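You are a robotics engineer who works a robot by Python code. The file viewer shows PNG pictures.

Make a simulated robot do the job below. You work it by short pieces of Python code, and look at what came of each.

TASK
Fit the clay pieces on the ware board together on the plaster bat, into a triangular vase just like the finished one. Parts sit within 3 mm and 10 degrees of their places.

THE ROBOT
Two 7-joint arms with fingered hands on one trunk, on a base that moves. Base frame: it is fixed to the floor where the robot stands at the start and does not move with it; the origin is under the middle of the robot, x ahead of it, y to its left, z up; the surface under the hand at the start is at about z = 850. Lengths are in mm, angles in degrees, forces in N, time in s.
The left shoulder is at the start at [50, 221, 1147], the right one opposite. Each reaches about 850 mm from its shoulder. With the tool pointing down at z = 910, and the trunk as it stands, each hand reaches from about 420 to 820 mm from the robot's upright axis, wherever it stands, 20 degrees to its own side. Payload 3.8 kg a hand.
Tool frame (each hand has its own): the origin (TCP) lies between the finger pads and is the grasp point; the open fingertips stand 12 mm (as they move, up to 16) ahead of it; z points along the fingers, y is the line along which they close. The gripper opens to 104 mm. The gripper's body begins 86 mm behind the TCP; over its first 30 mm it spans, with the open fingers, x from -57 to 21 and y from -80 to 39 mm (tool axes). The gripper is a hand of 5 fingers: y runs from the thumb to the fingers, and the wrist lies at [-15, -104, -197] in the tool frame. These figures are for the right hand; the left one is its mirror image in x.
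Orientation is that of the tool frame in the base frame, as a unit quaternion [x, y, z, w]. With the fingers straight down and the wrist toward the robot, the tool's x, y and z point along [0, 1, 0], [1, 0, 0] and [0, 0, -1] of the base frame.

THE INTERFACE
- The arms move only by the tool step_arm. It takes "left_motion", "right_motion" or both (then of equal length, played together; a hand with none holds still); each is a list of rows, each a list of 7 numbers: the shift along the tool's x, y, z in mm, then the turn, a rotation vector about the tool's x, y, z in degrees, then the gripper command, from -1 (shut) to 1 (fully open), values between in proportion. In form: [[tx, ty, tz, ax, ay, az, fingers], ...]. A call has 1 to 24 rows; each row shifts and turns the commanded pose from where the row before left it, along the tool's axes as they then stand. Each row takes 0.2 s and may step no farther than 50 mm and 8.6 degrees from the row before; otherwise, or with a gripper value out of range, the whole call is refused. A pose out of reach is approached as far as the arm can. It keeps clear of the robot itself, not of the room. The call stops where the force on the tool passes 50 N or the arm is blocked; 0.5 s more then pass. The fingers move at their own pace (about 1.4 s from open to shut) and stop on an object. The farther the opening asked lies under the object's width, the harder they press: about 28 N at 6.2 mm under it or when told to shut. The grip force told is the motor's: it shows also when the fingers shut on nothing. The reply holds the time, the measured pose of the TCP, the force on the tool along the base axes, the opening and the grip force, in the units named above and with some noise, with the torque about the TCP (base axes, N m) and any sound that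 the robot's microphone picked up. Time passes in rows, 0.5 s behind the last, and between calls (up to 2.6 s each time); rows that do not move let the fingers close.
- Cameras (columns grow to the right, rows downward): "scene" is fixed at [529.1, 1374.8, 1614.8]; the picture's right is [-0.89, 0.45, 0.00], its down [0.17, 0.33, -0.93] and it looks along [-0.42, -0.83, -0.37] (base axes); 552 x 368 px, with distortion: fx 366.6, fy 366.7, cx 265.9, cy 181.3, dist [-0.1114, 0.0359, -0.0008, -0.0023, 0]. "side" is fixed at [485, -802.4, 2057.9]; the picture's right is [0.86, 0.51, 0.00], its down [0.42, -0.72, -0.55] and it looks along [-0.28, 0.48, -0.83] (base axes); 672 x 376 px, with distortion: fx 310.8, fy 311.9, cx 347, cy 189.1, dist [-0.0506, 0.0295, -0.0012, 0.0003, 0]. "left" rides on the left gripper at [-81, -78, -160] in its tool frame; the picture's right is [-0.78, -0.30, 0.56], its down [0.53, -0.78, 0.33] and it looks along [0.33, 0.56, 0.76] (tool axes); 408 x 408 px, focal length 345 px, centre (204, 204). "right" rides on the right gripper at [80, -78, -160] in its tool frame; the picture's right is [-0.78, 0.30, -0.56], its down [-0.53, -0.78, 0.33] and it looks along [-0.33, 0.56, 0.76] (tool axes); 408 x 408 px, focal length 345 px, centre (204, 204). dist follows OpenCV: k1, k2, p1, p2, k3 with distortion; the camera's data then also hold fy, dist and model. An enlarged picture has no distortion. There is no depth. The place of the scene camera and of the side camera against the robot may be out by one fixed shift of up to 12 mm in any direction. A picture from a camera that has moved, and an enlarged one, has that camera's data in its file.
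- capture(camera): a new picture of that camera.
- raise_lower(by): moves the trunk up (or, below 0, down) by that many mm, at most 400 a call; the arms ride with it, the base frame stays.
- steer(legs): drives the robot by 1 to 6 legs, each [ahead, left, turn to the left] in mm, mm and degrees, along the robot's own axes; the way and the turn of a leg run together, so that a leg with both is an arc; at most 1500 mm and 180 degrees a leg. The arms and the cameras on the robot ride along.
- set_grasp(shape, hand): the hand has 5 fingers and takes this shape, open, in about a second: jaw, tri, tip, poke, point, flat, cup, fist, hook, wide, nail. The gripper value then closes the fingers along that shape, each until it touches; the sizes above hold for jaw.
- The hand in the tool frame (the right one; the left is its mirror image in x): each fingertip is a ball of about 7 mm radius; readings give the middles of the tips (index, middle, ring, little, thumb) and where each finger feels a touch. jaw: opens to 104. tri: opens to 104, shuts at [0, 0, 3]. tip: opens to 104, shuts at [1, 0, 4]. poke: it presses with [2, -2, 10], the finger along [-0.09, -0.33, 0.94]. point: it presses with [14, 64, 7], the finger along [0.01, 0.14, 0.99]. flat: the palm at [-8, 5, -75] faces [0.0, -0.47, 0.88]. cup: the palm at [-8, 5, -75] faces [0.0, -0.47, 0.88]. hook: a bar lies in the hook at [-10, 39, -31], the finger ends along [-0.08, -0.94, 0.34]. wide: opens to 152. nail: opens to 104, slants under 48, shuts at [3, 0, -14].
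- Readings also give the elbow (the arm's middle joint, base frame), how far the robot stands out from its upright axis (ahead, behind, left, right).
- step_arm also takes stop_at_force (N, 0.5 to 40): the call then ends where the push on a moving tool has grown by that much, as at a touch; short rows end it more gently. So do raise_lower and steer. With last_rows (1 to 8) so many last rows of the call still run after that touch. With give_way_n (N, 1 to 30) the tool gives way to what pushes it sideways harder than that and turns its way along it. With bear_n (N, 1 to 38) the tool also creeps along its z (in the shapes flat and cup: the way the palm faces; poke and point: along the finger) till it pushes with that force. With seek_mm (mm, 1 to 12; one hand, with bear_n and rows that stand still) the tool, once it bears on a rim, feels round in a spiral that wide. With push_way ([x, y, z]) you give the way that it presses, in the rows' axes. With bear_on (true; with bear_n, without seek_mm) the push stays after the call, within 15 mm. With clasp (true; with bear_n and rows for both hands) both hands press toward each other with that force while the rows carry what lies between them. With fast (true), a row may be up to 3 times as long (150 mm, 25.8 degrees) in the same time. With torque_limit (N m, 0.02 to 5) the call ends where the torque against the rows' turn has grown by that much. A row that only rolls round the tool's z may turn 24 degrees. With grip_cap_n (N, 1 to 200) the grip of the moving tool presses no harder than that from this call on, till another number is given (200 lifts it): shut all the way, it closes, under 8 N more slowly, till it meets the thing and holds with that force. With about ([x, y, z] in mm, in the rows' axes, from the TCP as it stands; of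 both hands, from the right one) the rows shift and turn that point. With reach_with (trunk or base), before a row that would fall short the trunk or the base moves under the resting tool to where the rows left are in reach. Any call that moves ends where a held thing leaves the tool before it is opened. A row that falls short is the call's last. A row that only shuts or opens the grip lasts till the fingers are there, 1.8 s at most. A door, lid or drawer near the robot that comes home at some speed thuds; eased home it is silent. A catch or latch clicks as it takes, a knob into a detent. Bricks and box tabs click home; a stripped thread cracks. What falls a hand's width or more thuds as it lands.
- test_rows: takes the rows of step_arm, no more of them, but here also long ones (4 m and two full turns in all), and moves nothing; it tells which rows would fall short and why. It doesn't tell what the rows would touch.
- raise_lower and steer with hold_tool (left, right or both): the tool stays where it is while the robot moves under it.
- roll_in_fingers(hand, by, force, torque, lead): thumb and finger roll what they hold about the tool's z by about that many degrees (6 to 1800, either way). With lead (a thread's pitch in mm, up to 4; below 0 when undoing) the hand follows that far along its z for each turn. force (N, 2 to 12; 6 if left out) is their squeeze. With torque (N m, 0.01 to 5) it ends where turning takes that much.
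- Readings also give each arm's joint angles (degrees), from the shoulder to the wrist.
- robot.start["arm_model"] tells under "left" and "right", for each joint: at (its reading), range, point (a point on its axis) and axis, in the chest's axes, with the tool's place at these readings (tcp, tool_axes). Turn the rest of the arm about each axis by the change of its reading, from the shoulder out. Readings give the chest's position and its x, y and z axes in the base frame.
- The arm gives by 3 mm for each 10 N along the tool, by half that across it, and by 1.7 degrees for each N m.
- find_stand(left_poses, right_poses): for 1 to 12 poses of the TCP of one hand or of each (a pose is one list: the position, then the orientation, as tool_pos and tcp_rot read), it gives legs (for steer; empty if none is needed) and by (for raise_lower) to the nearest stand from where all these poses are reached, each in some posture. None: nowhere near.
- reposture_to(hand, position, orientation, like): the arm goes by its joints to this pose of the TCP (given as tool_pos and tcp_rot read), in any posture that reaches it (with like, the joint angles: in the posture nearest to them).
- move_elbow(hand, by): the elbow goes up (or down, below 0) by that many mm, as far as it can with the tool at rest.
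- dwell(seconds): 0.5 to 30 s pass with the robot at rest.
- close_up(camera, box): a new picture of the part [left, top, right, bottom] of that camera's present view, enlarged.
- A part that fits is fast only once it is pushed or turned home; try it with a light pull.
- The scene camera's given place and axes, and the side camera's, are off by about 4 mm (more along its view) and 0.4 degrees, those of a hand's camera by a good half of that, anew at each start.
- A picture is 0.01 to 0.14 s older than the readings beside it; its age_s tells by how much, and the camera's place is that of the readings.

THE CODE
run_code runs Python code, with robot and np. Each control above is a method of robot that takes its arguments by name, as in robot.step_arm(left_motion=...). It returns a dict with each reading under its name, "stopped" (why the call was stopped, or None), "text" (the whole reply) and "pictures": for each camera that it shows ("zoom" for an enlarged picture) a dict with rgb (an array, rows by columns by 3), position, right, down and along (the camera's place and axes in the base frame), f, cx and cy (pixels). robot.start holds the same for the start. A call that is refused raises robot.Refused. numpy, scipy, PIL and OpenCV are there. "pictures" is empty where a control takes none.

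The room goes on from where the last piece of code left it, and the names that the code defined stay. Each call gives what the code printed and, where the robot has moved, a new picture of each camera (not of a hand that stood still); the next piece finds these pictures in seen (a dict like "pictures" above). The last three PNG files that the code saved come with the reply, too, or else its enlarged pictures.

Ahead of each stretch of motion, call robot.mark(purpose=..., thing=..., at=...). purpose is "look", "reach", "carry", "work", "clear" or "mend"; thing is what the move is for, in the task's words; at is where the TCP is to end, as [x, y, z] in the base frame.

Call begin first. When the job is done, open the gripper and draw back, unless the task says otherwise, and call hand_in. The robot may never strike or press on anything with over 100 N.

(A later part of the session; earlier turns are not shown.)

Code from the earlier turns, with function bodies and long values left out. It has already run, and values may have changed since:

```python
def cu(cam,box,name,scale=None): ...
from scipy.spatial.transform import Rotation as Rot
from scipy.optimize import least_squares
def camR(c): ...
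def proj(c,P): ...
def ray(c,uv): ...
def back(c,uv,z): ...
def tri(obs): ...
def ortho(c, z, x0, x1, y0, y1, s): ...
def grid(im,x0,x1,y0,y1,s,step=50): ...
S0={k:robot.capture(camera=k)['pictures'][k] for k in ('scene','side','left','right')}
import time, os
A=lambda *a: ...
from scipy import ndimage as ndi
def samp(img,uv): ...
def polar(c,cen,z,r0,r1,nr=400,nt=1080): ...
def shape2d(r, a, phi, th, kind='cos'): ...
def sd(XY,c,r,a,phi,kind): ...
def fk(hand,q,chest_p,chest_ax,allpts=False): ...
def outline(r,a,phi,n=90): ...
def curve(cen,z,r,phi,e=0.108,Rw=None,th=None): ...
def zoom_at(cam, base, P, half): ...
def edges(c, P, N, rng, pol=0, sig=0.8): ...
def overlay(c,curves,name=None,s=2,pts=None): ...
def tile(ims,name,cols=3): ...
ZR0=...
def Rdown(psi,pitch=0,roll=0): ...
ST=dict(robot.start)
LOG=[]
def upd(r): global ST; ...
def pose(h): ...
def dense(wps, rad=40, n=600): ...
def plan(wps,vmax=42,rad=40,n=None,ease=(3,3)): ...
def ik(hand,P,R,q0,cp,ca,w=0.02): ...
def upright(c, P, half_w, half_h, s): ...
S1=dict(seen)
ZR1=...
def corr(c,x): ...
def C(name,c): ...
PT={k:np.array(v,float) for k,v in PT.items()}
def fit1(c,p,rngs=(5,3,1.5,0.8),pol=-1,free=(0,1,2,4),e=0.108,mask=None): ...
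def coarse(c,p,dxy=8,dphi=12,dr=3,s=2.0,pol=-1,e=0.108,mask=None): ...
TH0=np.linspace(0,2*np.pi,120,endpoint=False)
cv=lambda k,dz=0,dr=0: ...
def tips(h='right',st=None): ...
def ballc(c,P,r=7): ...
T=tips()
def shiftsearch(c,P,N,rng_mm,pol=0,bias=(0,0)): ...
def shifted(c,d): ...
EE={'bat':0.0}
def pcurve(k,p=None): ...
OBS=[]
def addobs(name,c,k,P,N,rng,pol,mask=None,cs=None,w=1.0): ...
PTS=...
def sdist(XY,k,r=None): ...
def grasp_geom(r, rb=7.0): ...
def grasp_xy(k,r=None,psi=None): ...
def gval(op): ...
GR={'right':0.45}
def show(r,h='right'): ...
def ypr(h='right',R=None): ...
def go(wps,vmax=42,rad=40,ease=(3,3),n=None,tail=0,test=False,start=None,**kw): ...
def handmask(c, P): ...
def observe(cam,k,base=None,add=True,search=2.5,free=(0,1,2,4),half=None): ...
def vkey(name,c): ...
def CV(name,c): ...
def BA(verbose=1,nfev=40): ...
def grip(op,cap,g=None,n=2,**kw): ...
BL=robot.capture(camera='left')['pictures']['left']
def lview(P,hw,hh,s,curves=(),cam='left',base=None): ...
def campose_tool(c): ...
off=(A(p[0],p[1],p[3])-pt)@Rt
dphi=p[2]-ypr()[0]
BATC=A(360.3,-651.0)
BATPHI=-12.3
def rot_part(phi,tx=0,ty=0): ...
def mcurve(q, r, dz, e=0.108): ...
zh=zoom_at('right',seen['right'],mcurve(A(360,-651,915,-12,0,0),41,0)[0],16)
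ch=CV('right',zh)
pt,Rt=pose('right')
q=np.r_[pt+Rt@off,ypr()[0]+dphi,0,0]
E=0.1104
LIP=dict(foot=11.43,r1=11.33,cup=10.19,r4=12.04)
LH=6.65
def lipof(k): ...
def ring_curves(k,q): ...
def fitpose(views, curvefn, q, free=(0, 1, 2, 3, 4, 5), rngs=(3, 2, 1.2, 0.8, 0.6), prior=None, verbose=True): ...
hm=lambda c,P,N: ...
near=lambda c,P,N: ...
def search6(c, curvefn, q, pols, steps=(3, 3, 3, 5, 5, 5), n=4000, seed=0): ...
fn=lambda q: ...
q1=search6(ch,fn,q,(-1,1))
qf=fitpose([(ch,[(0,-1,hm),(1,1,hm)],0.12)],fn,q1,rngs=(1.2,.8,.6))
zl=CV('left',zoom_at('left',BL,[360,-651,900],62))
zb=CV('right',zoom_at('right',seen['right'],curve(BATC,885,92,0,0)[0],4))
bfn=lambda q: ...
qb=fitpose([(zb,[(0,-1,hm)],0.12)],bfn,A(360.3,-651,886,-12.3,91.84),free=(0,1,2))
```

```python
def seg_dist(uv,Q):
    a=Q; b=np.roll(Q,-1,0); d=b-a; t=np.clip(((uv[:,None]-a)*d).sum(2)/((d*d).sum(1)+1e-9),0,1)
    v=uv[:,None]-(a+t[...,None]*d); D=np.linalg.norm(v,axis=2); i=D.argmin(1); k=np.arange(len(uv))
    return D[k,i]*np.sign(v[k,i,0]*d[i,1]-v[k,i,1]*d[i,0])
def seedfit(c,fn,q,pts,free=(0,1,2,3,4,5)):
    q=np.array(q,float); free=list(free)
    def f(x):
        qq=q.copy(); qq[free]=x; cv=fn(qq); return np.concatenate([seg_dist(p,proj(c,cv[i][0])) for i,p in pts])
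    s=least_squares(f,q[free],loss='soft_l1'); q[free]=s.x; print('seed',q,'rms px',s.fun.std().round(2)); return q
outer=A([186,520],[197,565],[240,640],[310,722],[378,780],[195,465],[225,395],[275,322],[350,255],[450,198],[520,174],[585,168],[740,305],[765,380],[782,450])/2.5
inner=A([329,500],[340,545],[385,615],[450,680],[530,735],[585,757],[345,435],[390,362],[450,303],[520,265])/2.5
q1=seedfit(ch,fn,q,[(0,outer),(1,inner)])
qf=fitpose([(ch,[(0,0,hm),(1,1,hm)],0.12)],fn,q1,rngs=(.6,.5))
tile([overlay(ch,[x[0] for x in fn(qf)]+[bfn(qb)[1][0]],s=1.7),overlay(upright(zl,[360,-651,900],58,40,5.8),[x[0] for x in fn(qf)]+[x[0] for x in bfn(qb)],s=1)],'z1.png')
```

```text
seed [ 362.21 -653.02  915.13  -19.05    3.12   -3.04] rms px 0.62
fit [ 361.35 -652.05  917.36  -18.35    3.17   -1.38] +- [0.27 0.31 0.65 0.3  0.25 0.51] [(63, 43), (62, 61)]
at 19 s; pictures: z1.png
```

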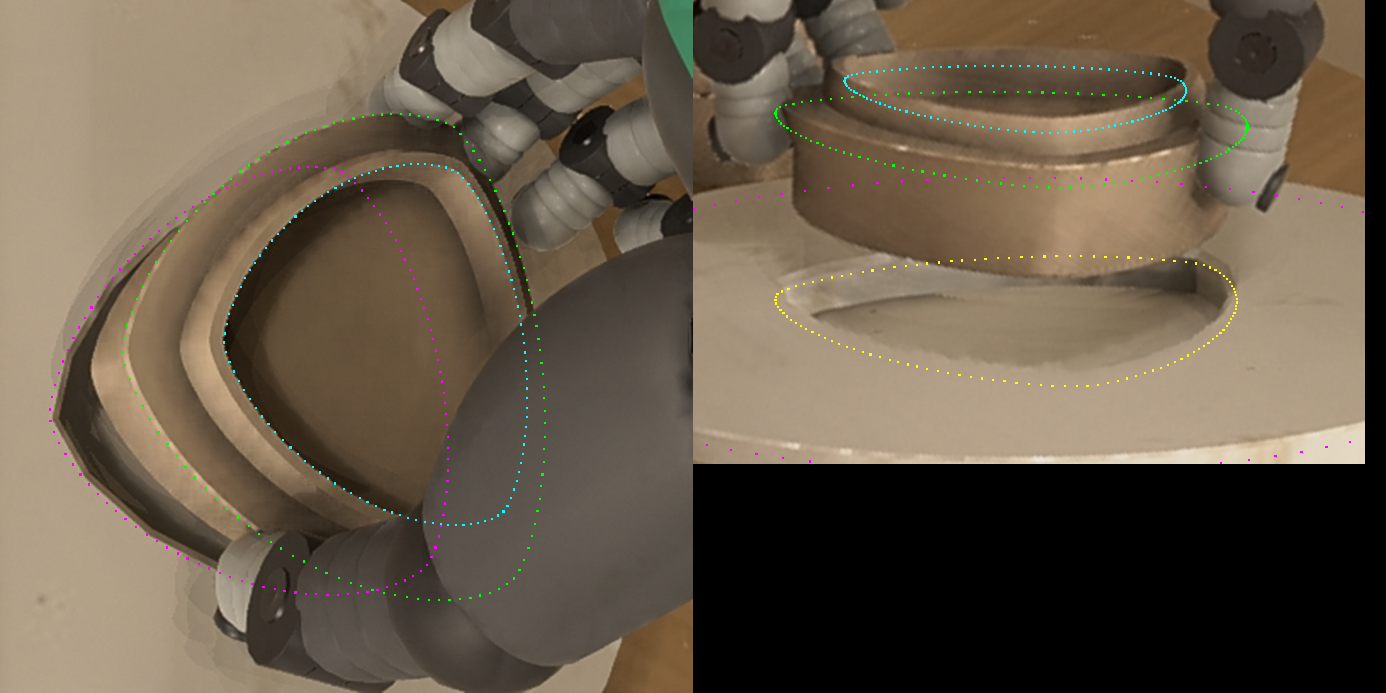

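```python
def align(c,curves,rng=4):
    P=np.vstack([x[0] for x in curves]);N=np.vstack([x[1] for x in curves]); d=shiftsearch(c,P,N,rng,0)
    for r_ in (1.2,0.8):
        cs=shifted(c,d); uv,n,w=edges(cs,P,N,r_,0); ok=w>0.025; e0=((uv-proj(cs,P))*n).sum(1)[ok]
        d=d+least_squares(lambda x:n[ok]@x-e0,[0,0],loss='cauchy',f_scale=0.4).x
    print('align mm',d*np.linalg.norm(P.mean(0)-c['position'])/c['f']); return shifted(c,d)
zl2=CV('left',zoom_at('left',BL,[360,-651,890],95))
zl2a=align(zl2,bfn(qb)); dd=np.array([zl2a['cx']-zl2['cx'],zl2a['cy']-zl2['cy']])*zl['f']/zl2['f']; zla=shifted(zl,dd)
qf2=fitpose([(ch,[(0,0,hm),(1,1,hm)],0.12),(zla,[(0,0,near),(1,0,hm)],0.25)],fn,qf,rngs=(1.5,1,.7,.6))
qb2=fitpose([(zb,[(0,-1,hm)],0.12),(ch,[(1,1,lambda c,P,N:(N@A(-.3,.95,0))>0.55)],0.3)],bfn,qb,free=(0,1,2,3),rngs=(1.2,.8))
tile([overlay(ch,[x[0] for x in fn(qf2)]+[bfn(qb2)[1][0]],s=1.7),overlay(upright(zla,[360,-651,900],58,40,5.8),[x[0] for x in fn(qf2)]+[x[0] for x in bfn(qb)],s=1)],'z1.png')
```

```text
align mm [-2.04 -2.37]
fit [ 361.26 -651.99  917.55  -18.27    3.     -1.12] +- [0.06 0.07 0.08 0.26 0.13 0.16] [(60, 44), (62, 62), (50, 33), (114, 71)]
fit [ 361.45 -652.64  884.77  -12.49   91.84] +- [0.17 0.17 0.21 1.05] [(47, 41), (36, 23)]
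at 19 s; pictures: z1.png
```

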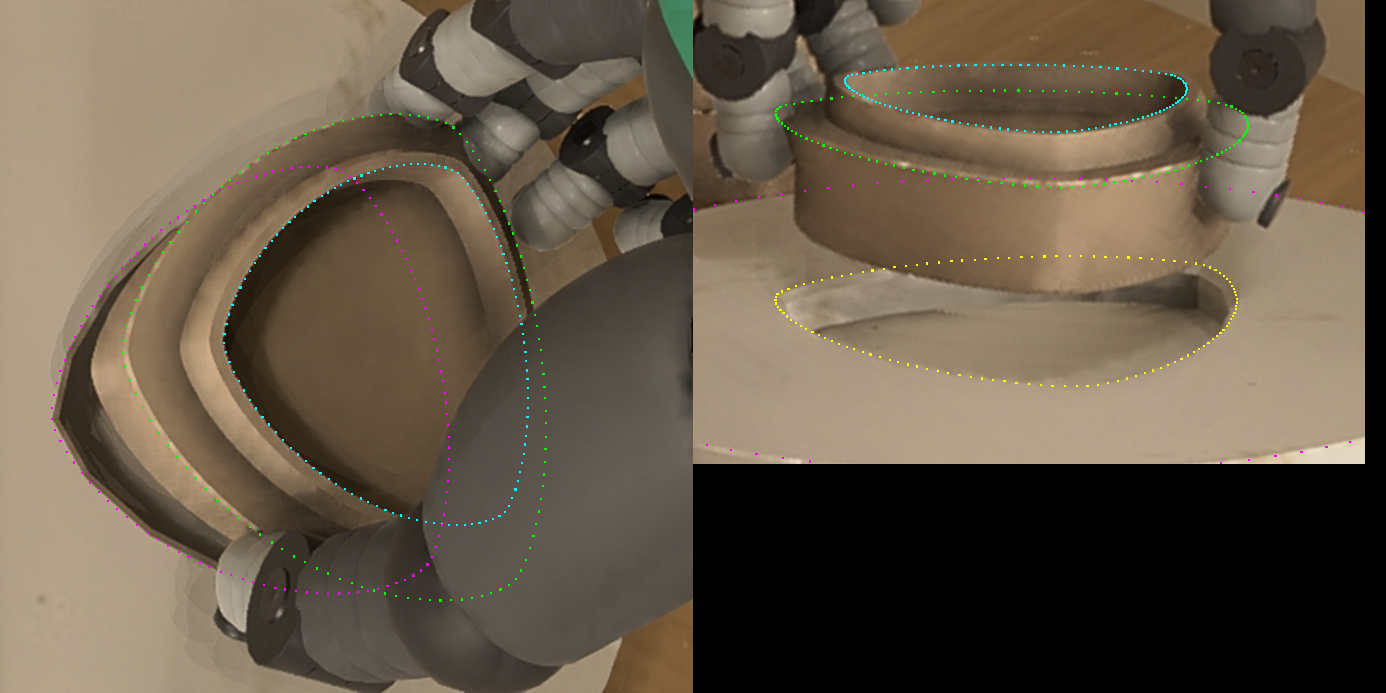

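```python
def tool_for(qp,qt,st=None):
    pt,Rt=st or pose('right'); Rp=rot_part(*qp[3:6]); Rq=rot_part(*qt[3:6]); D=Rq@Rp.T
    return np.array(qt[:3])+D@(pt-qp[:3]),D@Rt
def inhand(q): 
    pt,Rt=pose('right'); return (q[:3]-pt)@Rt,Rt.T@rot_part(*q[3:6])
def part_now(ih):
    pt,Rt=pose('right'); R=Rt@ih[1]; z=R[:,2]; ax=np.cross([0,0,1.],z); rv=ax/max(np.linalg.norm(ax),1e-9)*np.arccos(np.clip(z[2],-1,1))
    Y=Rot.from_rotvec(rv).as_matrix().T@R
    return np.r_[pt+Rt@ih[0],np.degrees(np.arctan2(Y[1,0],Y[0,0])),np.degrees(rv[:2])]
IH=inhand(qf2); camtool0=campose_tool(seen['right']); print(IH[0],camtool0)
p,R=tool_for(qf2,A(361.3,-652.4,907.8,-12.3,0,0)); print(p,ypr(R=R))
r=go([(p,R,GR['right'])],n=4,ease=(1.5,2),tail=1)
print(part_now(IH),campose_tool(r['pictures']['right']) if r['pictures'] else None)
```

```text
[-4.02  1.5  -1.37] [  80.5   -77.96 -159.35]
[ 360.68 -648.22  906.23] [-12.26  -0.14  -2.83]
t 20.1 stop None pos [360.2, -647.6, 906.8] ypr [-12.27   0.03  -2.78] F [-0.3, 0.1, -1.3] Tq [0.04, -0.01, 0.0] w 74.5 gf 12.4
  tips [[6.0, 46.3, 5.2], [-10.6, 45.9, 4.1], [-27.5, 41.0, -0.6], [-41.5, 42.3, -11.9], [0.1, -41.0, 3.2]] q [-21.0, 51.6, 34.4, 81.9, 62.9, -54.4, -18.6]
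  > right_touch: [[4.8, 43.4, -0.5], [-8.8, 42.3, 1.7], -, -, [-1.2, -36.7, 0.0]]
[ 360.83 -651.78  908.36  -12.32    0.09    0.15] None
at 20 s; pictures: scene, right, side
```

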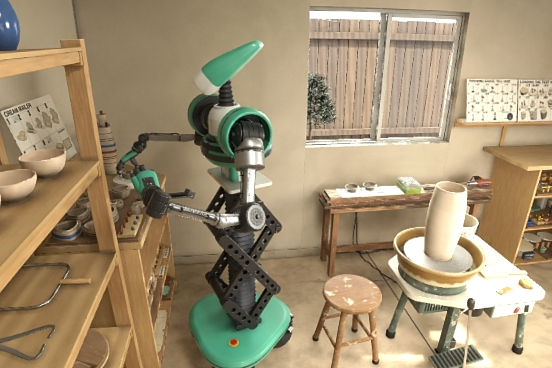

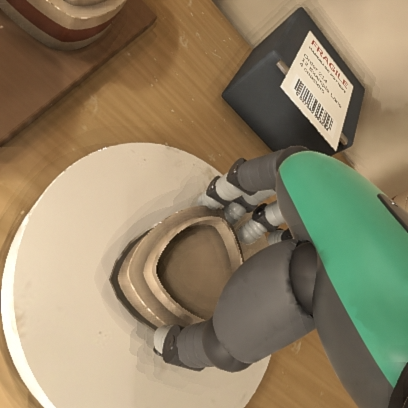

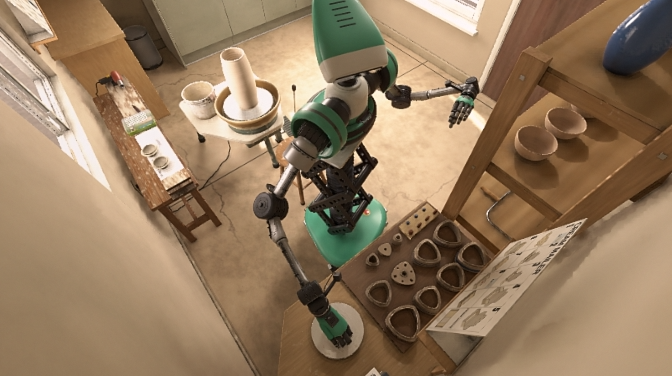

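```python
def q_from(P,R):
    z=R[:,2]; ax=np.cross([0,0,1.],z); rv=ax/max(np.linalg.norm(ax),1e-9)*np.arccos(np.clip(z[2],-1,1))
    Y=Rot.from_rotvec(rv).as_matrix().T@R
    return np.r_[P,np.degrees(np.arctan2(Y[1,0],Y[0,0])),np.degrees(rv[:2])]
def incam(q,c): R=camR(c); return R@(q[:3]-c['position']),R@rot_part(*q[3:6])
def fromcam(ic,c): R=camR(c); return q_from(c['position']+R.T@ic[0],R.T@ic[1])
IC=incam(qf2,ch)
zb=CV('right',zoom_at('right',seen['right'],curve(BATC,885,92,0,0)[0],4))
qb3=fitpose([(zb,[(0,-1,hm)],0.12)],bfn,qb,free=(0,1,2),rngs=(2,1,.6))
qn=fromcam(IC,zb); print(qn, qn[:3]-qb3[:3], campose_tool(seen['right']))
zl=CV('left',zoom_at('left',BL,[360,-651,895],62)); zl2=CV('left',zoom_at('left',BL,[360,-651,890],95))
a=align(zl2,bfn(qb3)); zla=shifted(zl,np.array([a['cx']-zl2['cx'],a['cy']-zl2['cy']])*zl['f']/zl2['f'])
overlay(upright(zla,[360,-651,895],58,30,8),[x[0] for x in fn(qn)]+[x[0] for x in bfn(qb3)],'z1.png',s=1)
```

```text
fit [ 361.21 -651.72  885.23  -12.3    91.84] +- [0.2  0.15 0.19] [(41, 41)]
[ 361.47 -652.84  908.16  -12.2     0.01    0.1 ] [ 0.26 -1.12 22.94] [  79.64  -77.48 -158.91]
align mm [-1.91 -2.27]
at 20 s; pictures: z1.png
```

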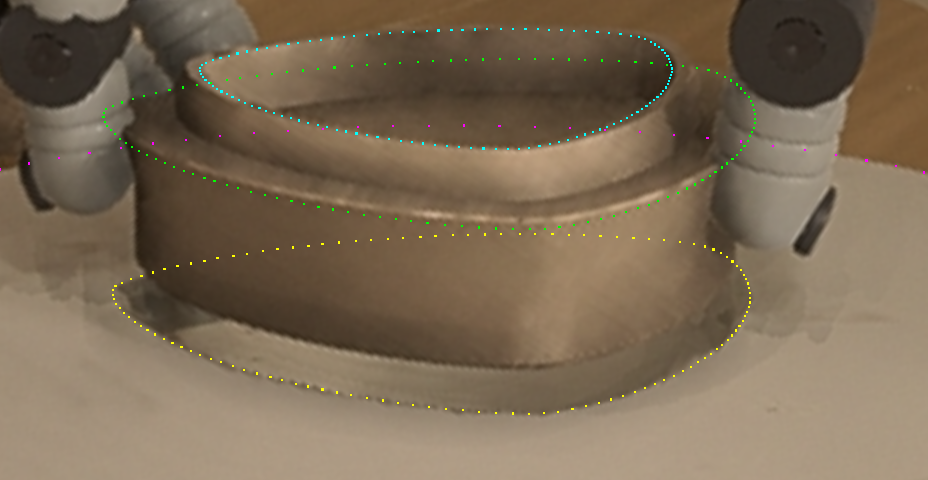

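```python
def wrows(steps,g=None):
    R=pose('right')[1]; g=GR['right'] if g is None else g
    return [np.r_[np.array(s,float)@R,0,0,0,g].round(3).tolist() for s in steps]
r=upd(robot.step_arm(right_motion=wrows([(-0.1,0.8,-2)]+[(0,0,-3)]*3+[(0,0,-1.5)]),stop_at_force=5)); show(r)
```

```text
t 21.5 stop None pos [360.1, -647.3, 896.0] ypr [-12.34  -0.05  -2.68] F [-0.9, -1.3, 0.8] Tq [-0.01, 0.0, -0.02] w 73.3 gf 11.0
  tips [[6.0, 46.3, 5.2], [-12.3, 45.9, 3.5], [-27.5, 41.0, -0.6], [-41.5, 42.3, -11.9], [1.5, -41.1, 2.7]] q [-20.3, 50.9, 33.0, 81.0, 62.6, -53.0, -19.0]
  > right_touch: [[4.9, 44.3, 0.8], [-10.3, 42.4, 2.1], -, -, [-0.3, -36.7, 1.1]]
at 22 s; pictures: scene, right, side
```

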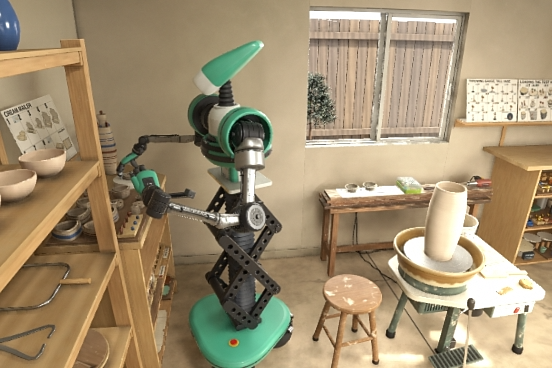

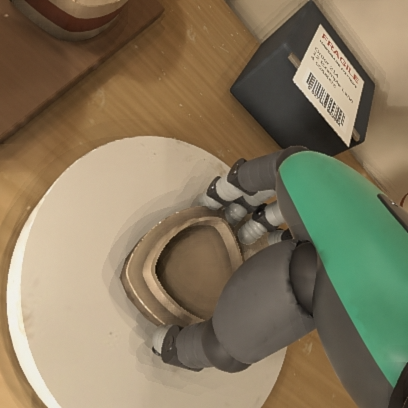

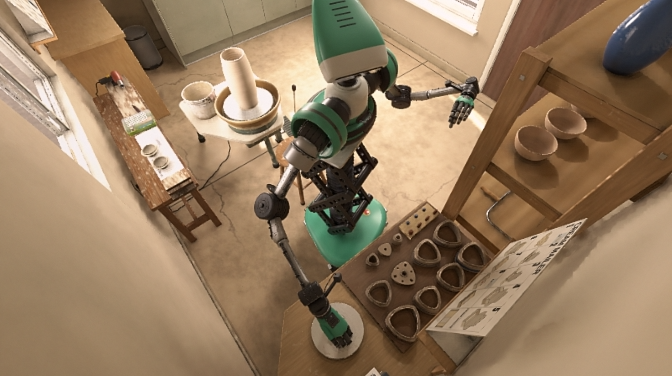

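```python
zb=CV('right',zoom_at('right',seen['right'],curve(BATC,885,92,0,0)[0],4))
qb3=fitpose([(zb,[(0,-1,hm)],0.12)],bfn,qb,free=(0,1,2),rngs=(2,1,.6))
qn=fromcam(IC,zb); print(qn)
ch=CV('right',zoom_at('right',seen['right'],fn(qn)[0][0],10))
zl=CV('left',zoom_at('left',BL,[360,-651,895],62)); zl2=CV('left',zoom_at('left',BL,[360,-651,890],95))
a=align(zl2,bfn(qb3)[:1]); zla=shifted(zl,np.array([a['cx']-zl2['cx'],a['cy']-zl2['cy']])*zl['f']/zl2['f'])
qn=fitpose([(ch,[(0,0,hm),(1,1,hm)],0.12),(zla,[(0,0,near),(1,0,hm)],0.25)],fn,qn,rngs=(2,1.5,1,.7,.6))
tile([overlay(ch,[x[0] for x in fn(qn)],s=1.2),overlay(upright(zla,[360,-651,890],58,30,7),[x[0] for x in fn(qn)],s=1)],'z1.png')
```

```text
fit [ 360.47 -651.62  885.75  -12.3    91.84] +- [0.19 0.17 0.16] [(39, 38)]
[ 360.98 -651.61  897.35  -12.33    0.07    0.01]
align mm [-2.98 -1.35]
fit [ 360.91 -651.46  897.3   -13.11   -0.8    -0.27] +- [0.07 0.07 0.1  0.25 0.15 0.22] [(60, 50), (61, 60), (60, 37), (116, 37)]
at 22 s; pictures: z1.png
```

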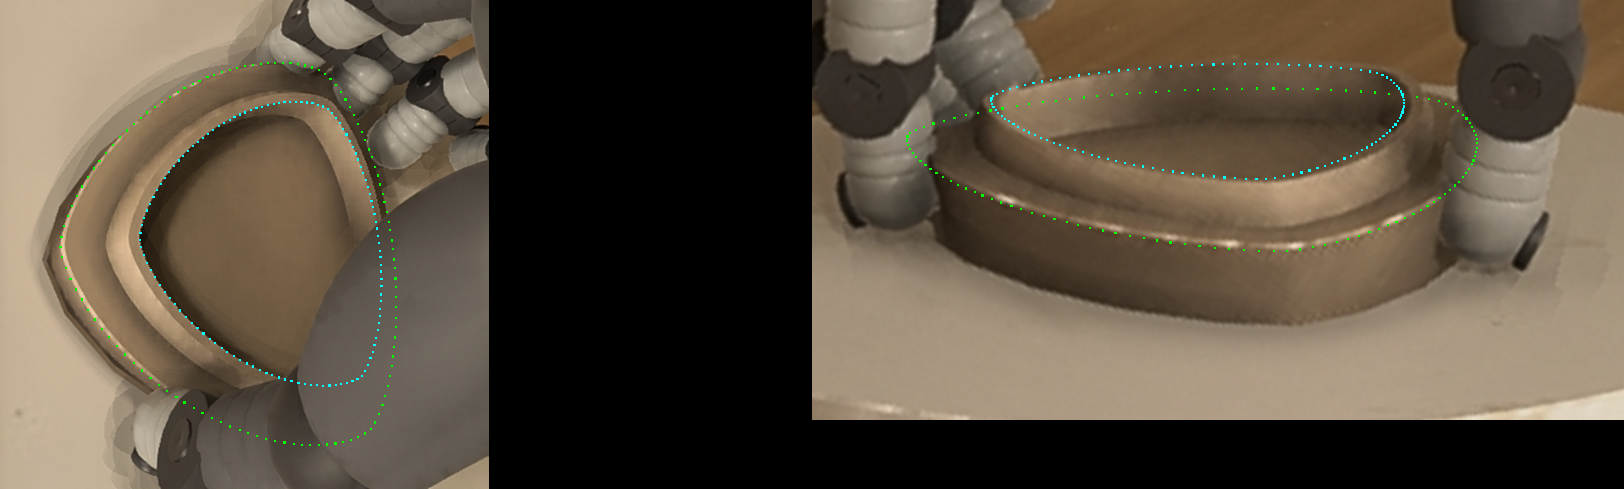

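```python
STACK={'foot':A(360.9,-651.5,896.9,-12.8,0,0)}
def gxy(k,psi=None,back=2.0):
    p=PT[k]; psi=p[2] if psi is None else psi; w,o=grasp_geom(p[4]); R=Rdown(psi)
    return p[:2]+(o-back)*R[:2,1]+2.5*R[:2,0],w,R
xy,w,Rg=gxy('r1'); print(xy,w)
pt,Rt=pose('right')
robot.mark(purpose='clear',thing='foot piece of the vase',at=[*pt[:2],935])
g=gval(96); r=upd(robot.step_arm(right_motion=[[0,0,-0.5,0,0,0,g]])); GR['right']=g; show(r)
robot.mark(purpose='reach',thing='plain ring',at=[*xy,895])
pt,Rt=pose('right')
r=go([(pt+A(0,0,55),Rt,g),(A(*xy,955),Rg,gval(w+13)),(A(*xy,932),Rg,gval(w+13))],vmax=36,rad=(30,20),tail=1)
```

```text
[ 431.23 -464.68] 94.74668943305579
t 23.0 stop None pos [360.5, -645.7, 893.3] ypr [-12.34   0.12  -2.7 ] F [0.4, -0.8, 0.7] Tq [-0.02, -0.01, 0.01] w 97.1 gf 0.0
  tips [[6.2, 55.6, 4.4], [-11.1, 58.8, 3.7], [-26.1, 55.2, -0.1], [-42.1, 52.2, -17.6], [-0.3, -55.7, 3.2]] q [-20.3, 50.9, 33.0, 80.9, 62.6, -53.0, -19.1]
  > right_touch: [-, [-6.9, 62.5, 11.0], -, -, -]
t 25.5 stop None pos [429.7, -465.3, 932.9] ypr [-33.28   0.16  -0.05] F [-0.7, 0.3, -0.1] Tq [-0.01, -0.01, -0.01] w 101.2 gf 0.0
  tips [[6.4, 57.3, 3.0], [-10.8, 61.5, 3.1], [-26.9, 60.8, 0.8], [-43.6, 57.4, -19.5], [-0.5, -62.4, 0.8]] q [-9.8, 48.3, 11.2, 110.2, 25.6, -72.3, 42.8]
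at 26 s; pictures: scene, right, side
```

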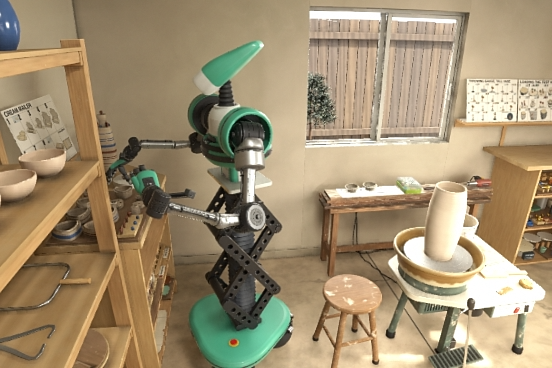

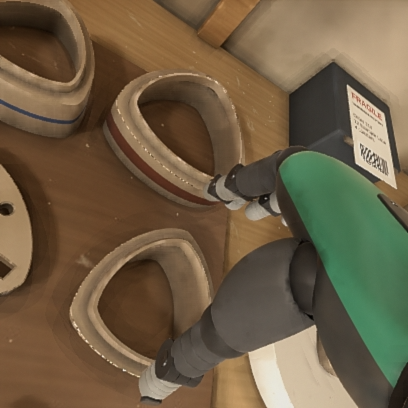

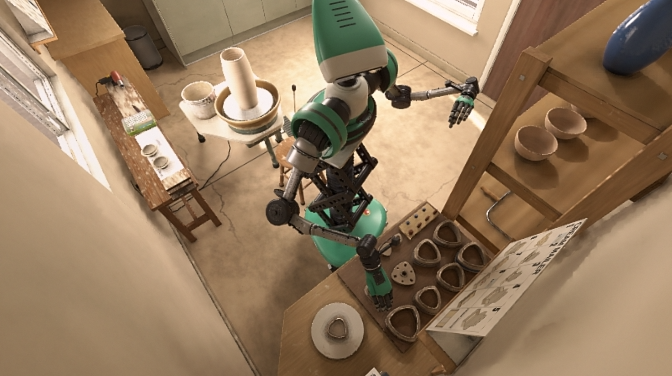

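```python
CT=A(80.4,-78.0,-159.6); CRT=camR(dict(right=A(-0.7763,0.2962,-0.5564),down=A(-0.5345,-0.7772,0.332),along=A(-0.3341,0.5551,0.7617)))
def tcp_from(c): R=camR(c).T@CRT; return c['position']-R@CT,R
CAMS=[]
def upd(r):
    global ST,BR
    ST={k:v for k,v in r.items() if k!='pictures'}; BR=robot.capture(camera='right')['pictures']['right']
    ST['tcp']=tcp_from(BR); LOG.append(ST)
    CAMS.append((BR['position']-np.array(r['right_tool_pos']))@Rot.from_quat(r['right_tcp_rot']).as_matrix()); return r
def pose(h):
    if h=='right' and 'tcp' in ST: return ST['tcp'][0].copy(),ST['tcp'][1].copy()
    return np.array(ST[h+'_tool_pos'],float),Rot.from_quat(ST[h+'_tcp_rot']).as_matrix()
def show(r,h='right'):
    print('t',r['clock'],'stop',r['stopped'],'tcp',pose(h)[0].round(1),'read',r[h+'_tool_pos'],'ypr',ypr(h).round(2),'F',r.get(h+'_mean force',r[h+'_force']),'w',r[h+'_gripper_width'],'gf',r[h+'_finger_force'])
    print('  tips',r[h+'_fingertips'],'q',r[h+'_joint angles'])
    known=('clock','left_','right_','left joints','right joints','trunk travel','robot x','stands out','chest ')
    for l in r['text'].split('\n'):
        if not l.startswith(known) or 'touch' in l: print('  >',l)
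upd(r); show(r)
# redo the fingertip anchors with the camera-derived pose
p1,R1_=tcp_from(S1['right']); tp=np.array([[5.9,61.7,0.7],[-10.9,61.6,1.8],[-27.0,62.8,-2.4],[-43.1,60.1,-20.9],[0.7,-63.1,0.0]]); T2=p1+tp@R1_.T; print(T2-T)
PTS=[(n,c,T2[np.argmin(np.linalg.norm(T-P,axis=1))],uv,s) for n,c,P,uv,s in PTS]
EE.update({k:E for k in PT if k!='bat'}); PT['foot']=A(314.7,-440.1,-19.8,882.4,41.0)
BA(2)
```

```text
t 25.5 stop None tcp [ 431.5 -464.4  931.6] read [429.7, -465.3, 932.9] ypr [-33.13   0.12  -0.04] F [-0.7, 0.3, -0.1] w 101.2 gf 0.0
  tips [[6.4, 57.3, 3.0], [-10.8, 61.5, 3.1], [-26.9, 60.8, 0.8], [-43.6, 57.4, -19.5], [-0.5, -62.4, 0.8]] q [-9.8, 48.3, 11.2, 110.2, 25.6, -72.3, 42.8]
[[-1.04  1.24 -1.9 ]
 [-1.05  1.24 -1.91]
 [-1.07  1.25 -1.93]
 [-1.11  1.25 -1.95]
 [-0.99  1.34 -2.02]]
large residuals [('left:foot', 0.46), ('left:lid', 0.32), ('scene:foot', 0.36), ('scene:r1', 0.43), ('scene:plate', 0.3), ('scene:r1', 0.42), ('scene:lid', 0.36), ('left:tip', 0.51), ('scene:tip', 0.65), ('scene:tip', 0.7)]
right [ 1.46 -1.87 -5.61 -0.02 -0.   -0.13] +- [0.4  0.4  0.83 0.08 0.08 0.1 ]
left [ 1.85  0.82  1.64 -0.03  0.14  0.08] +- [1.42 1.09 1.94 0.1  0.11 0.08]
side [ 2.37 -3.67  6.77  0.06 -0.05 -0.13] +- [2.03 2.29 2.44 0.1  0.1  0.1 ]
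scene [-4.26  4.15  5.85  0.02  0.09  0.15] +- [3.68 1.48 4.11 0.04 0.11 0.07]
left [ 291.   391.9 1056.3] [ 0.03  0.36 -0.03 -0.02  0.03  0.04]
left [ 291.7  391.9 1183.3] [ 0.08 -0.31  0.06  0.02 -0.01 -0.03]
right [ 258.8 -412.2 1317.1] [-0.33 -0.07 -0.26 -0.   -0.1   0.  ]
right [ 272.  -333.9 1088. ] [-0.03  0.55  0.05 -0.    0.02 -0.  ]
right [ 285.1 -327.3 1147.8] [ 0.15 -0.52  0.03 -0.01  0.04 -0.02]
bat [ 358.9  -649.9     0.06  882.91   91.82] +- [0.56 0.81 1.   0.59 0.2 ]
cup [ 343.83 -360.76   -5.88  880.24   26.88] +- [0.4  0.65 0.24 0.57 0.06]
foot [ 313.65 -439.22  -19.83  880.3    41.06] +- [0.38 0.65 0.17 0.57 0.09]
lid [ 365.98 -293.17  -29.52  877.54   26.96] +- [0.46 0.7  0.53 0.58 0.08]
neck [ 389.32 -229.4   -22.19  892.37   18.88] +- [0.53 0.77 0.83 0.57 0.08]
plate [ 474.04 -347.07  -13.73  877.53   45.97] +- [0.5  0.67 0.17 0.59 0.1 ]
r1 [ 426.93 -464.73  -33.47  896.58   48.42] +- [0.43 0.64 0.15 0.56 0.11]
r2 [ 637.62 -270.04  -29.83  896.61   54.4 ] +- [0.79 0.87 0.21 0.57 0.13]
r3 [ 560.57 -106.42  -14.14  896.58   58.39] +- [0.84 1.04 0.37 0.57 0.16]
r4 [ 551.29 -510.76  -35.81  896.53   60.52] +- [0.63 0.73 0.19 0.56 0.14]
r6 [ 517.18 -226.69   -5.86  896.61   51.44] +- [0.65 0.82 0.33 0.56 0.14]
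r7 [ 594.03 -391.22  -30.45  896.58   46.63] +- [0.68 0.76 0.44 0.57 0.13]
at 26 s; pictures: none, as the robot has not moved
```

```python
PT['r5'][:4]+=A(-1,0.9,0,-1.5)
def qof(k): p=PT[k]; return A(p[0],p[1],p[3],p[2],0,0)
def meas(k,cam='right',q=None,base=None,free=(0,1,2,3),search=4,pol0=-1,s=1.0):
    q=qof(k) if q is None else np.array(q,float); fn=lambda q: ring_curves(k,q)
    base=base or {'right':BR,'left':BL}.get(cam) or S0[cam]
    c=CV(cam,zoom_at(cam,base,fn(q)[0][0],8))
    if search:
        cv=fn(q); P=np.vstack([x[0] for x in cv]); N=np.vstack([x[1]*sg for x,sg in zip(cv,(-1,1))])
        if pol0==0: d=shiftsearch(c,P,N,search,0)
        else: d=shiftsearch(c,P,N,search,1)
        q[:2]=back(c,proj(c,q[:3])+d,q[2])[:2]
    spec=[(0,pol0,hm)]+([(1,1,hm)] if len(fn(q))>1 else [])
    q=fitpose([(c,spec,0.12 if cam=='right' else 0.25)],fn,q,free=free,rngs=(1.5,1,.7,.6))
    return q,overlay(c,[x[0] for x in fn(q)],s=s),c
q1,i1,_=meas('r1'); q4,i4,_=meas('r4')
qs,i2,_=meas('foot','side',A(359.8,-650.6,894.8,-12.8,0,0),free=(0,1,3),pol0=0,s=0.8)
tile([i1,i4,i2],'z1.png')
```

```text
fit [ 429.06 -468.82  897.09  -34.44    0.      0.  ] +- [0.22 0.49 0.65 0.93] [(9, 7), (3, 3)]
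fit [ 553.2  -510.92  895.56  -35.98    0.      0.  ] +- [0.11 0.09 0.14 0.15] [(88, 75), (96, 91)]
fit [ 358.93 -649.31  894.8   -13.08    0.      0.  ] +- [0.07 0.07 0.36] [(117, 54), (120, 102)]
at 26 s; pictures: z1.png
```

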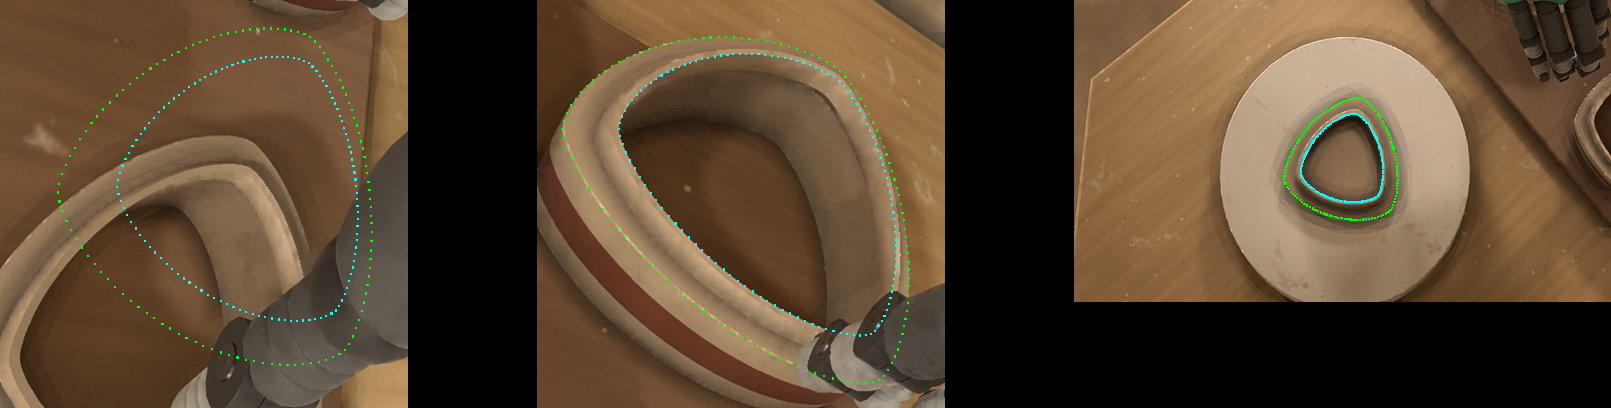

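```python
print(sorted(os.listdir('.'))[-40:])
c=CV('right',BR); overlay(c,[x[0] for x in ring_curves('r1',qof('r1'))],'z1.png',2)
z=CV('side',zoom_at('side',S0['side'],[420,-460,890],85)); overlay(z,[x[0] for x in ring_curves('r1',qof('r1'))],'z2.png',1.5)
```

```text
['.link', '.mark', '.new', '.shown', 'f_left.png', 'f_right.png', 'f_side.png', 'now.json', 'pics', 'printed.txt', 'z1.png', 'z2.png', 'z3.png']
at 26 s; pictures: z1.png, z2.png
```

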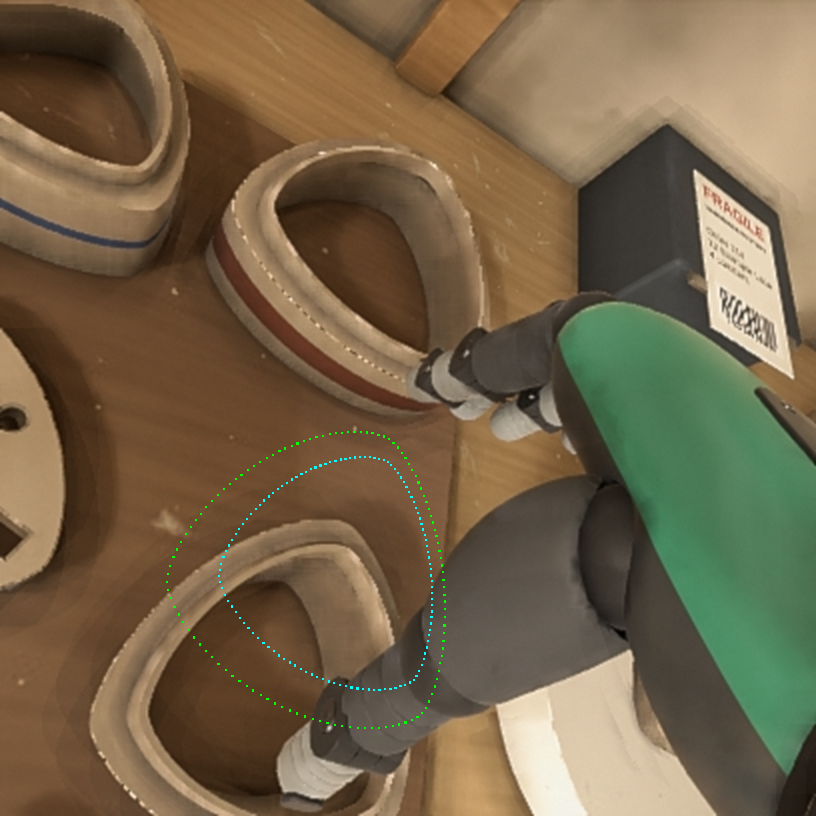

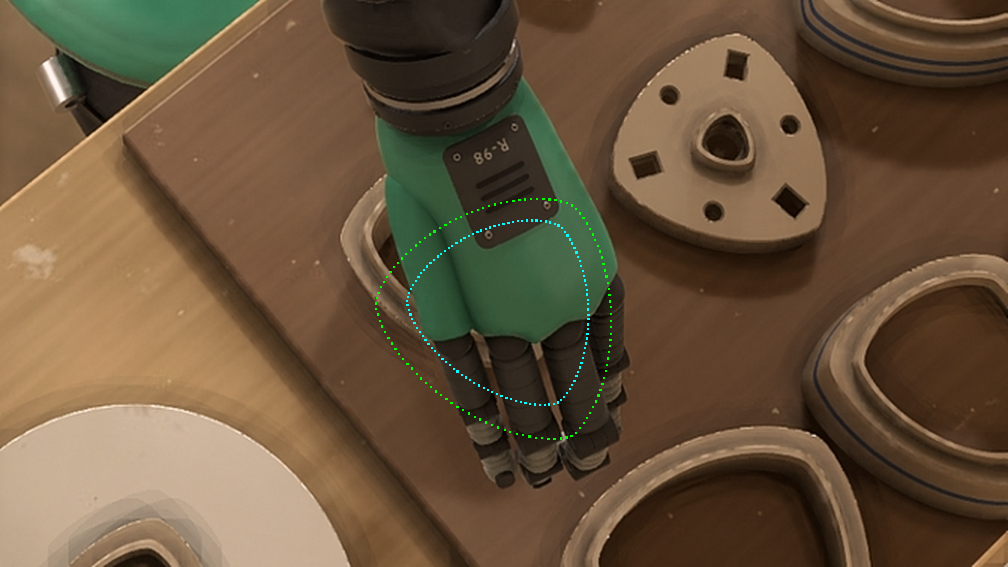

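```python
c=CV('right',BR); v=back(c,A([91,722],[350,528])/2,896.6); print(v)
d=v[1]-v[0]; mid=v.mean(0); nrm=A(d[1],-d[0],0)/np.linalg.norm(d); nrm*=np.sign(nrm@A(-0.2,-1,0)); cen=mid+nrm*53.8/2; print(cen, np.degrees(np.arctan2(*(v[1]-cen)[1::-1])))
BR=robot.capture(camera='right')['pictures']['right']
q1,i1,_=meas('r1',q=A(cen[0],cen[1],896.3,np.degrees(np.arctan2(*(v[1]-cen)[1::-1])),0,0),s=1.5)
tile([i1,lview([390,-450,890],80,50,4,[x[0] for x in ring_curves('r1',q1)])],'z1.png')
```

```text
[[ 398.38 -390.16  896.6 ]
 [ 440.6  -472.28  896.6 ]]
[ 395.56 -443.52  896.6 ] -32.5659601636925
fit [ 396.51 -443.36  896.9   -31.96    0.      0.  ] +- [0.04 0.06 0.17 0.15] [(76, 75), (63, 61)]
at 26 s; pictures: z1.png
```

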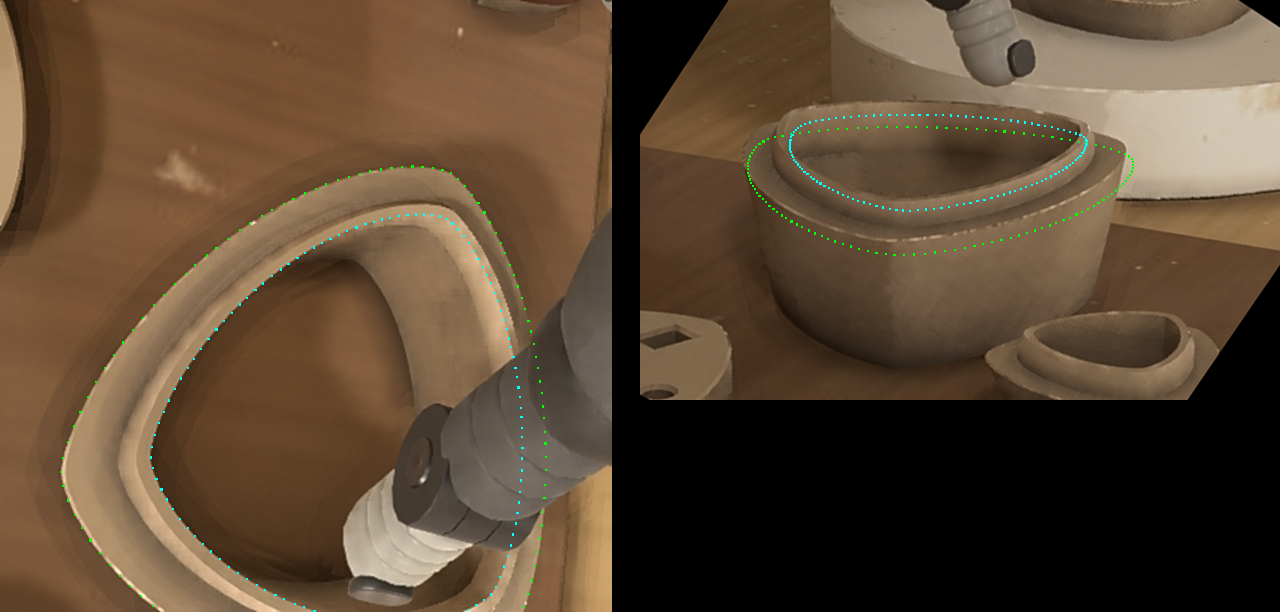

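```python
def setpt(k,q): PT[k][:4]=[q[0],q[1],q[3],q[2]]
OBS=[o for o in OBS]; PT0={k:v.copy() for k,v in PT.items()}
setpt('r1',q1); xy,w,Rg=gxy('r1'); print(xy,w)
robot.mark(purpose='reach',thing='plain ring',at=[*xy,891])
g=gval(w+20)
r=go([(A(*xy,929),Rg,g),(A(*xy,891),Rg,g)],vmax=14,rad=(14,),ease=(2,3),tail=1)
qchk,i1,_=meas('r1')
```

```text
[ 399.73 -442.43] 94.85966395768031
t 27.5 stop None tcp [ 399.8 -444.7  892.2] read [398.6, -445.7, 892.0] ypr [-32.22  -0.06   0.06] F [-0.5, -0.3, -0.6] w 111.7 gf 0.1
  tips [[5.4, 60.0, 1.5], [-11.1, 64.7, 0.9], [-27.4, 65.1, -2.3], [-42.8, 61.8, -22.9], [-0.1, -65.2, -0.7]] q [-18.6, 43.8, 12.2, 114.0, 20.3, -67.4, 44.3]
fit [ 391.47 -445.2   896.75  -40.96    0.      0.  ] +- [0.09 0.17 0.43 0.34] [(44, 32), (30, 25)]
at 28 s; pictures: scene, right, side, 144_zoom.png
```

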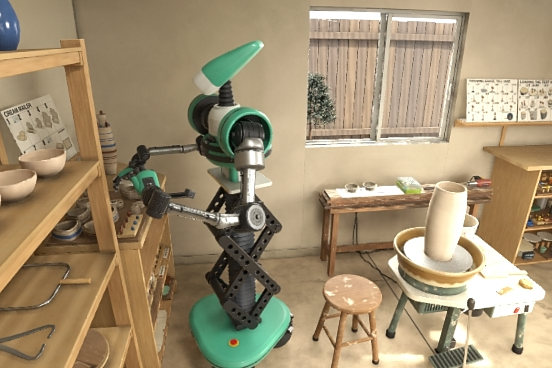

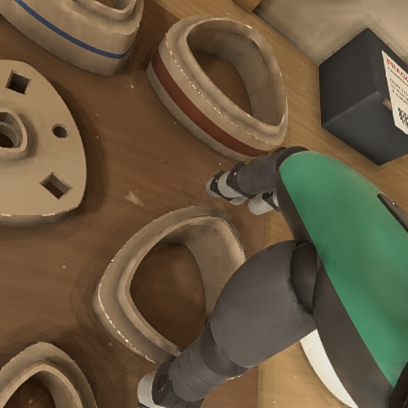

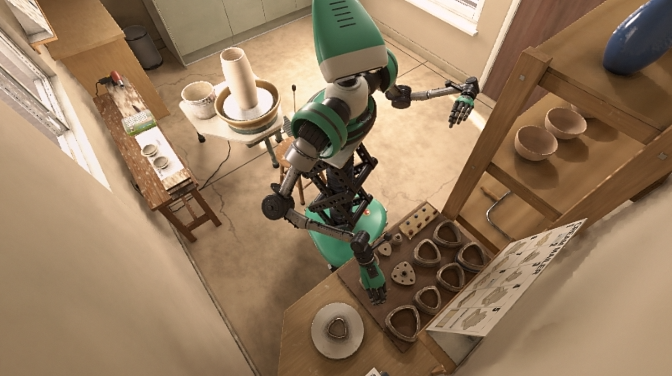

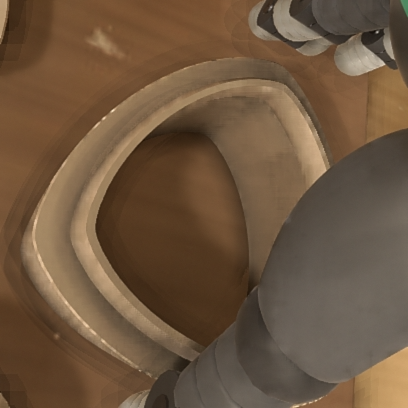

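```python
BR=robot.capture(camera='right')['pictures']['right']
def measwide(k,q,cam='right',dphis=(-12,-6,0,6,12),search=8,free=(0,1,2,3),base=None):
    fn=lambda q: ring_curves(k,q); base=base or {'right':BR,'left':BL}.get(cam) or S0[cam]
    c=CV(cam,zoom_at(cam,base,fn(q)[0][0],search+4)); best=None
    for dp in dphis:
        qq=np.array(q,float); qq[3]+=dp; cv=fn(qq); P=np.vstack([x[0] for x in cv]); N=np.vstack([x[1]*sg for x,sg in zip(cv,(-1,1))])
        d=shiftsearch(c,P,N,search,1); qq[:2]=back(c,proj(c,qq[:3])+d,qq[2])[:2]
        spec=[(0,-1,hm)]+([(1,1,hm)] if len(cv)>1 else [])
        qq=fitpose([(c,spec,0.12)],fn,qq,free=(0,1,3),rngs=(2.5,1.5,1,.7),verbose=False)
        sc=0
        for (P,N),(ci,pol,mk) in zip(fn(qq),spec):
            uv,n,w=edges(c,P,N,0.6,pol); sc+=((w>0.025)&(np.linalg.norm(uv-proj(c,P),axis=1)*np.linalg.norm(P.mean(0)-c['position'])/c['f']<0.3)).sum()
        if best is None or sc>best[0]: best=(sc,qq)
    q=fitpose([(c,spec,0.12)],fn,best[1],free=free,rngs=(1,.7,.6))
    return q,overlay(c,[x[0] for x in fn(q)],s=1.5),c
q1,i1,_=measwide('r1',qchk); i1.save('z1.png'); print(inhand(q1)[0])
```

```text
fit [ 389.07 -439.74  897.26  -32.1     0.      0.  ] +- [0.05 0.09 0.2  0.17] [(74, 65), (56, 56)]
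[ -1.54 -11.67  -5.07]
at 28 s; pictures: z1.png
```

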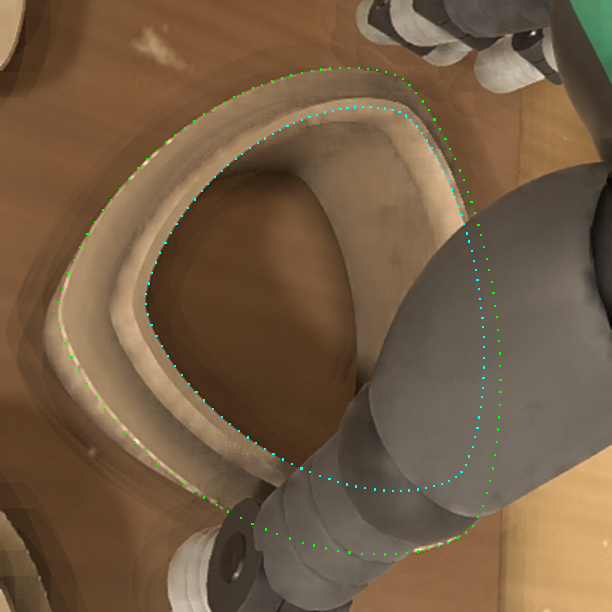

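```python
setpt('r1',q1)
g1,g2=gval(106),gval(86)
r=upd(robot.step_arm(right_motion=[[0.5,-5,0,0,0,0,GR['right']],[0.5,-5,0,0,0,0,g1],[0,0,0,0,0,0,g2],[0,0,0,0,0,0,g2]],grip_cap_n=13)); GR['right']=g2; show(r)
qh,i1,ch=measwide('r1',q1,dphis=(-4,0,4),search=5); print(inhand(qh)[0]); i1.save('z1.png')
```

```text
t 29.3 stop None tcp [ 389.8 -438.   892. ] read [390.7, -437.5, 893.7] ypr [-32.25   0.13  -0.01] F [-1.18, 1.05, 2.25] w 94.0 gf 12.5
  tips [[5.5, 53.8, 3.9], [-11.1, 51.6, 3.7], [-26.9, 49.6, 0.2], [-43.3, 49.7, -14.5], [-0.1, -51.5, 3.8]] q [-20.4, 43.2, 12.9, 116.1, 19.7, -68.2, 44.9]
  > right_touch: [[5.1, 47.5, -5.3], [-9.0, 46.6, 2.9], -, -, [-0.7, -44.7, -5.3]]
fit [ 385.79 -439.73  896.51  -32.19    0.      0.  ] +- [0.05 0.1  0.23 0.18] [(61, 59), (51, 48)]
[-3.59 -2.53 -4.47]
at 29 s; pictures: scene, right, side, z1.png
```

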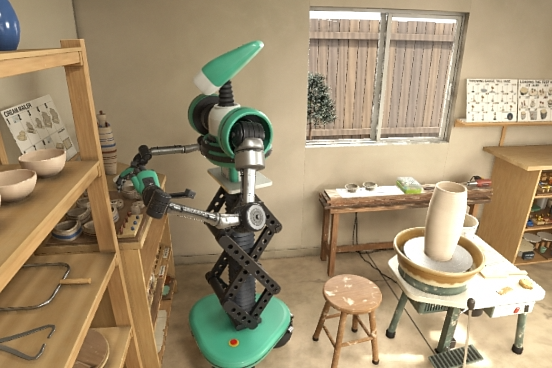

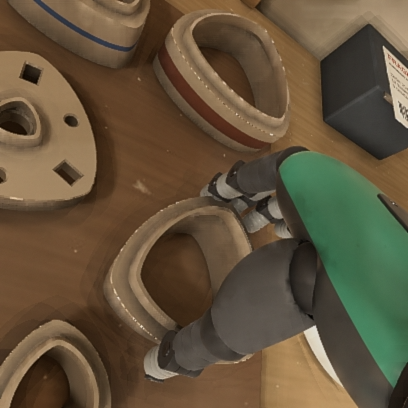

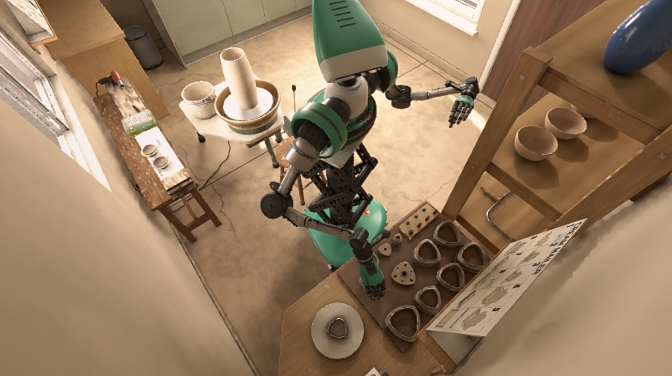

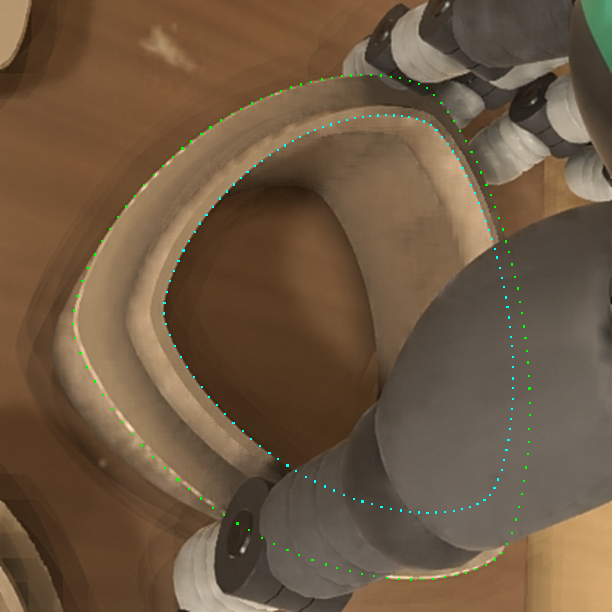

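```python
HT=dict(foot=20.0,r1=36.3,r2=36.3,r3=36.3,r4=36.3,r5=36.3,r6=36.3,r7=36.3,plate=17.3,neck=32.1,cup=20,lid=17.3)
STACK={'foot':A(359.0,-649.6,894.5,-12.9,0,0)}
def hover_pose(k,below,qh,clear=9,dphi=0):
    s=STACK[below]; qt=A(s[0],s[1],s[2]+LH+clear+HT[k],s[3]+dphi,0,0); return tool_for(qh,qt)
IC=incam(qh,ch); pt,Rt=pose('right'); p,R=hover_pose('r1','foot',qh); print(p,ypr(R=R))
robot.mark(purpose='carry',thing='plain ring onto the foot',at=[p[0],p[1],p[2]-15.6])
g=GR['right']
r=go([(pt+A(0,0,62),Rt,g),(p+A(0,0,18),R,g),(p,R,g)],vmax=32,rad=(35,25),tail=2)
```

```text
[ 362.26 -646.67  941.98] [-12.96   0.13  -0.01]
t 32.2 stop None tcp [ 365.4 -645.8  942. ] read [364.8, -646.3, 943.1] ypr [-12.86  -0.42  -0.29] F [-0.05, -0.11, -1.5] w 91.9 gf 13.3
  tips [[5.2, 52.4, 4.4], [-10.9, 50.2, 4.0], [-26.9, 49.6, 0.2], [-44.4, 50.8, -16.0], [0.4, -52.9, 3.2]] q [-24.3, 55.4, 37.8, 84.0, 67.6, -56.7, -15.4]
  > right_touch: [[4.1, 46.6, -5.0], [-8.2, 45.7, 3.2], -, -, [-0.2, -46.6, -3.8]]
at 32 s; pictures: scene, right, side
```

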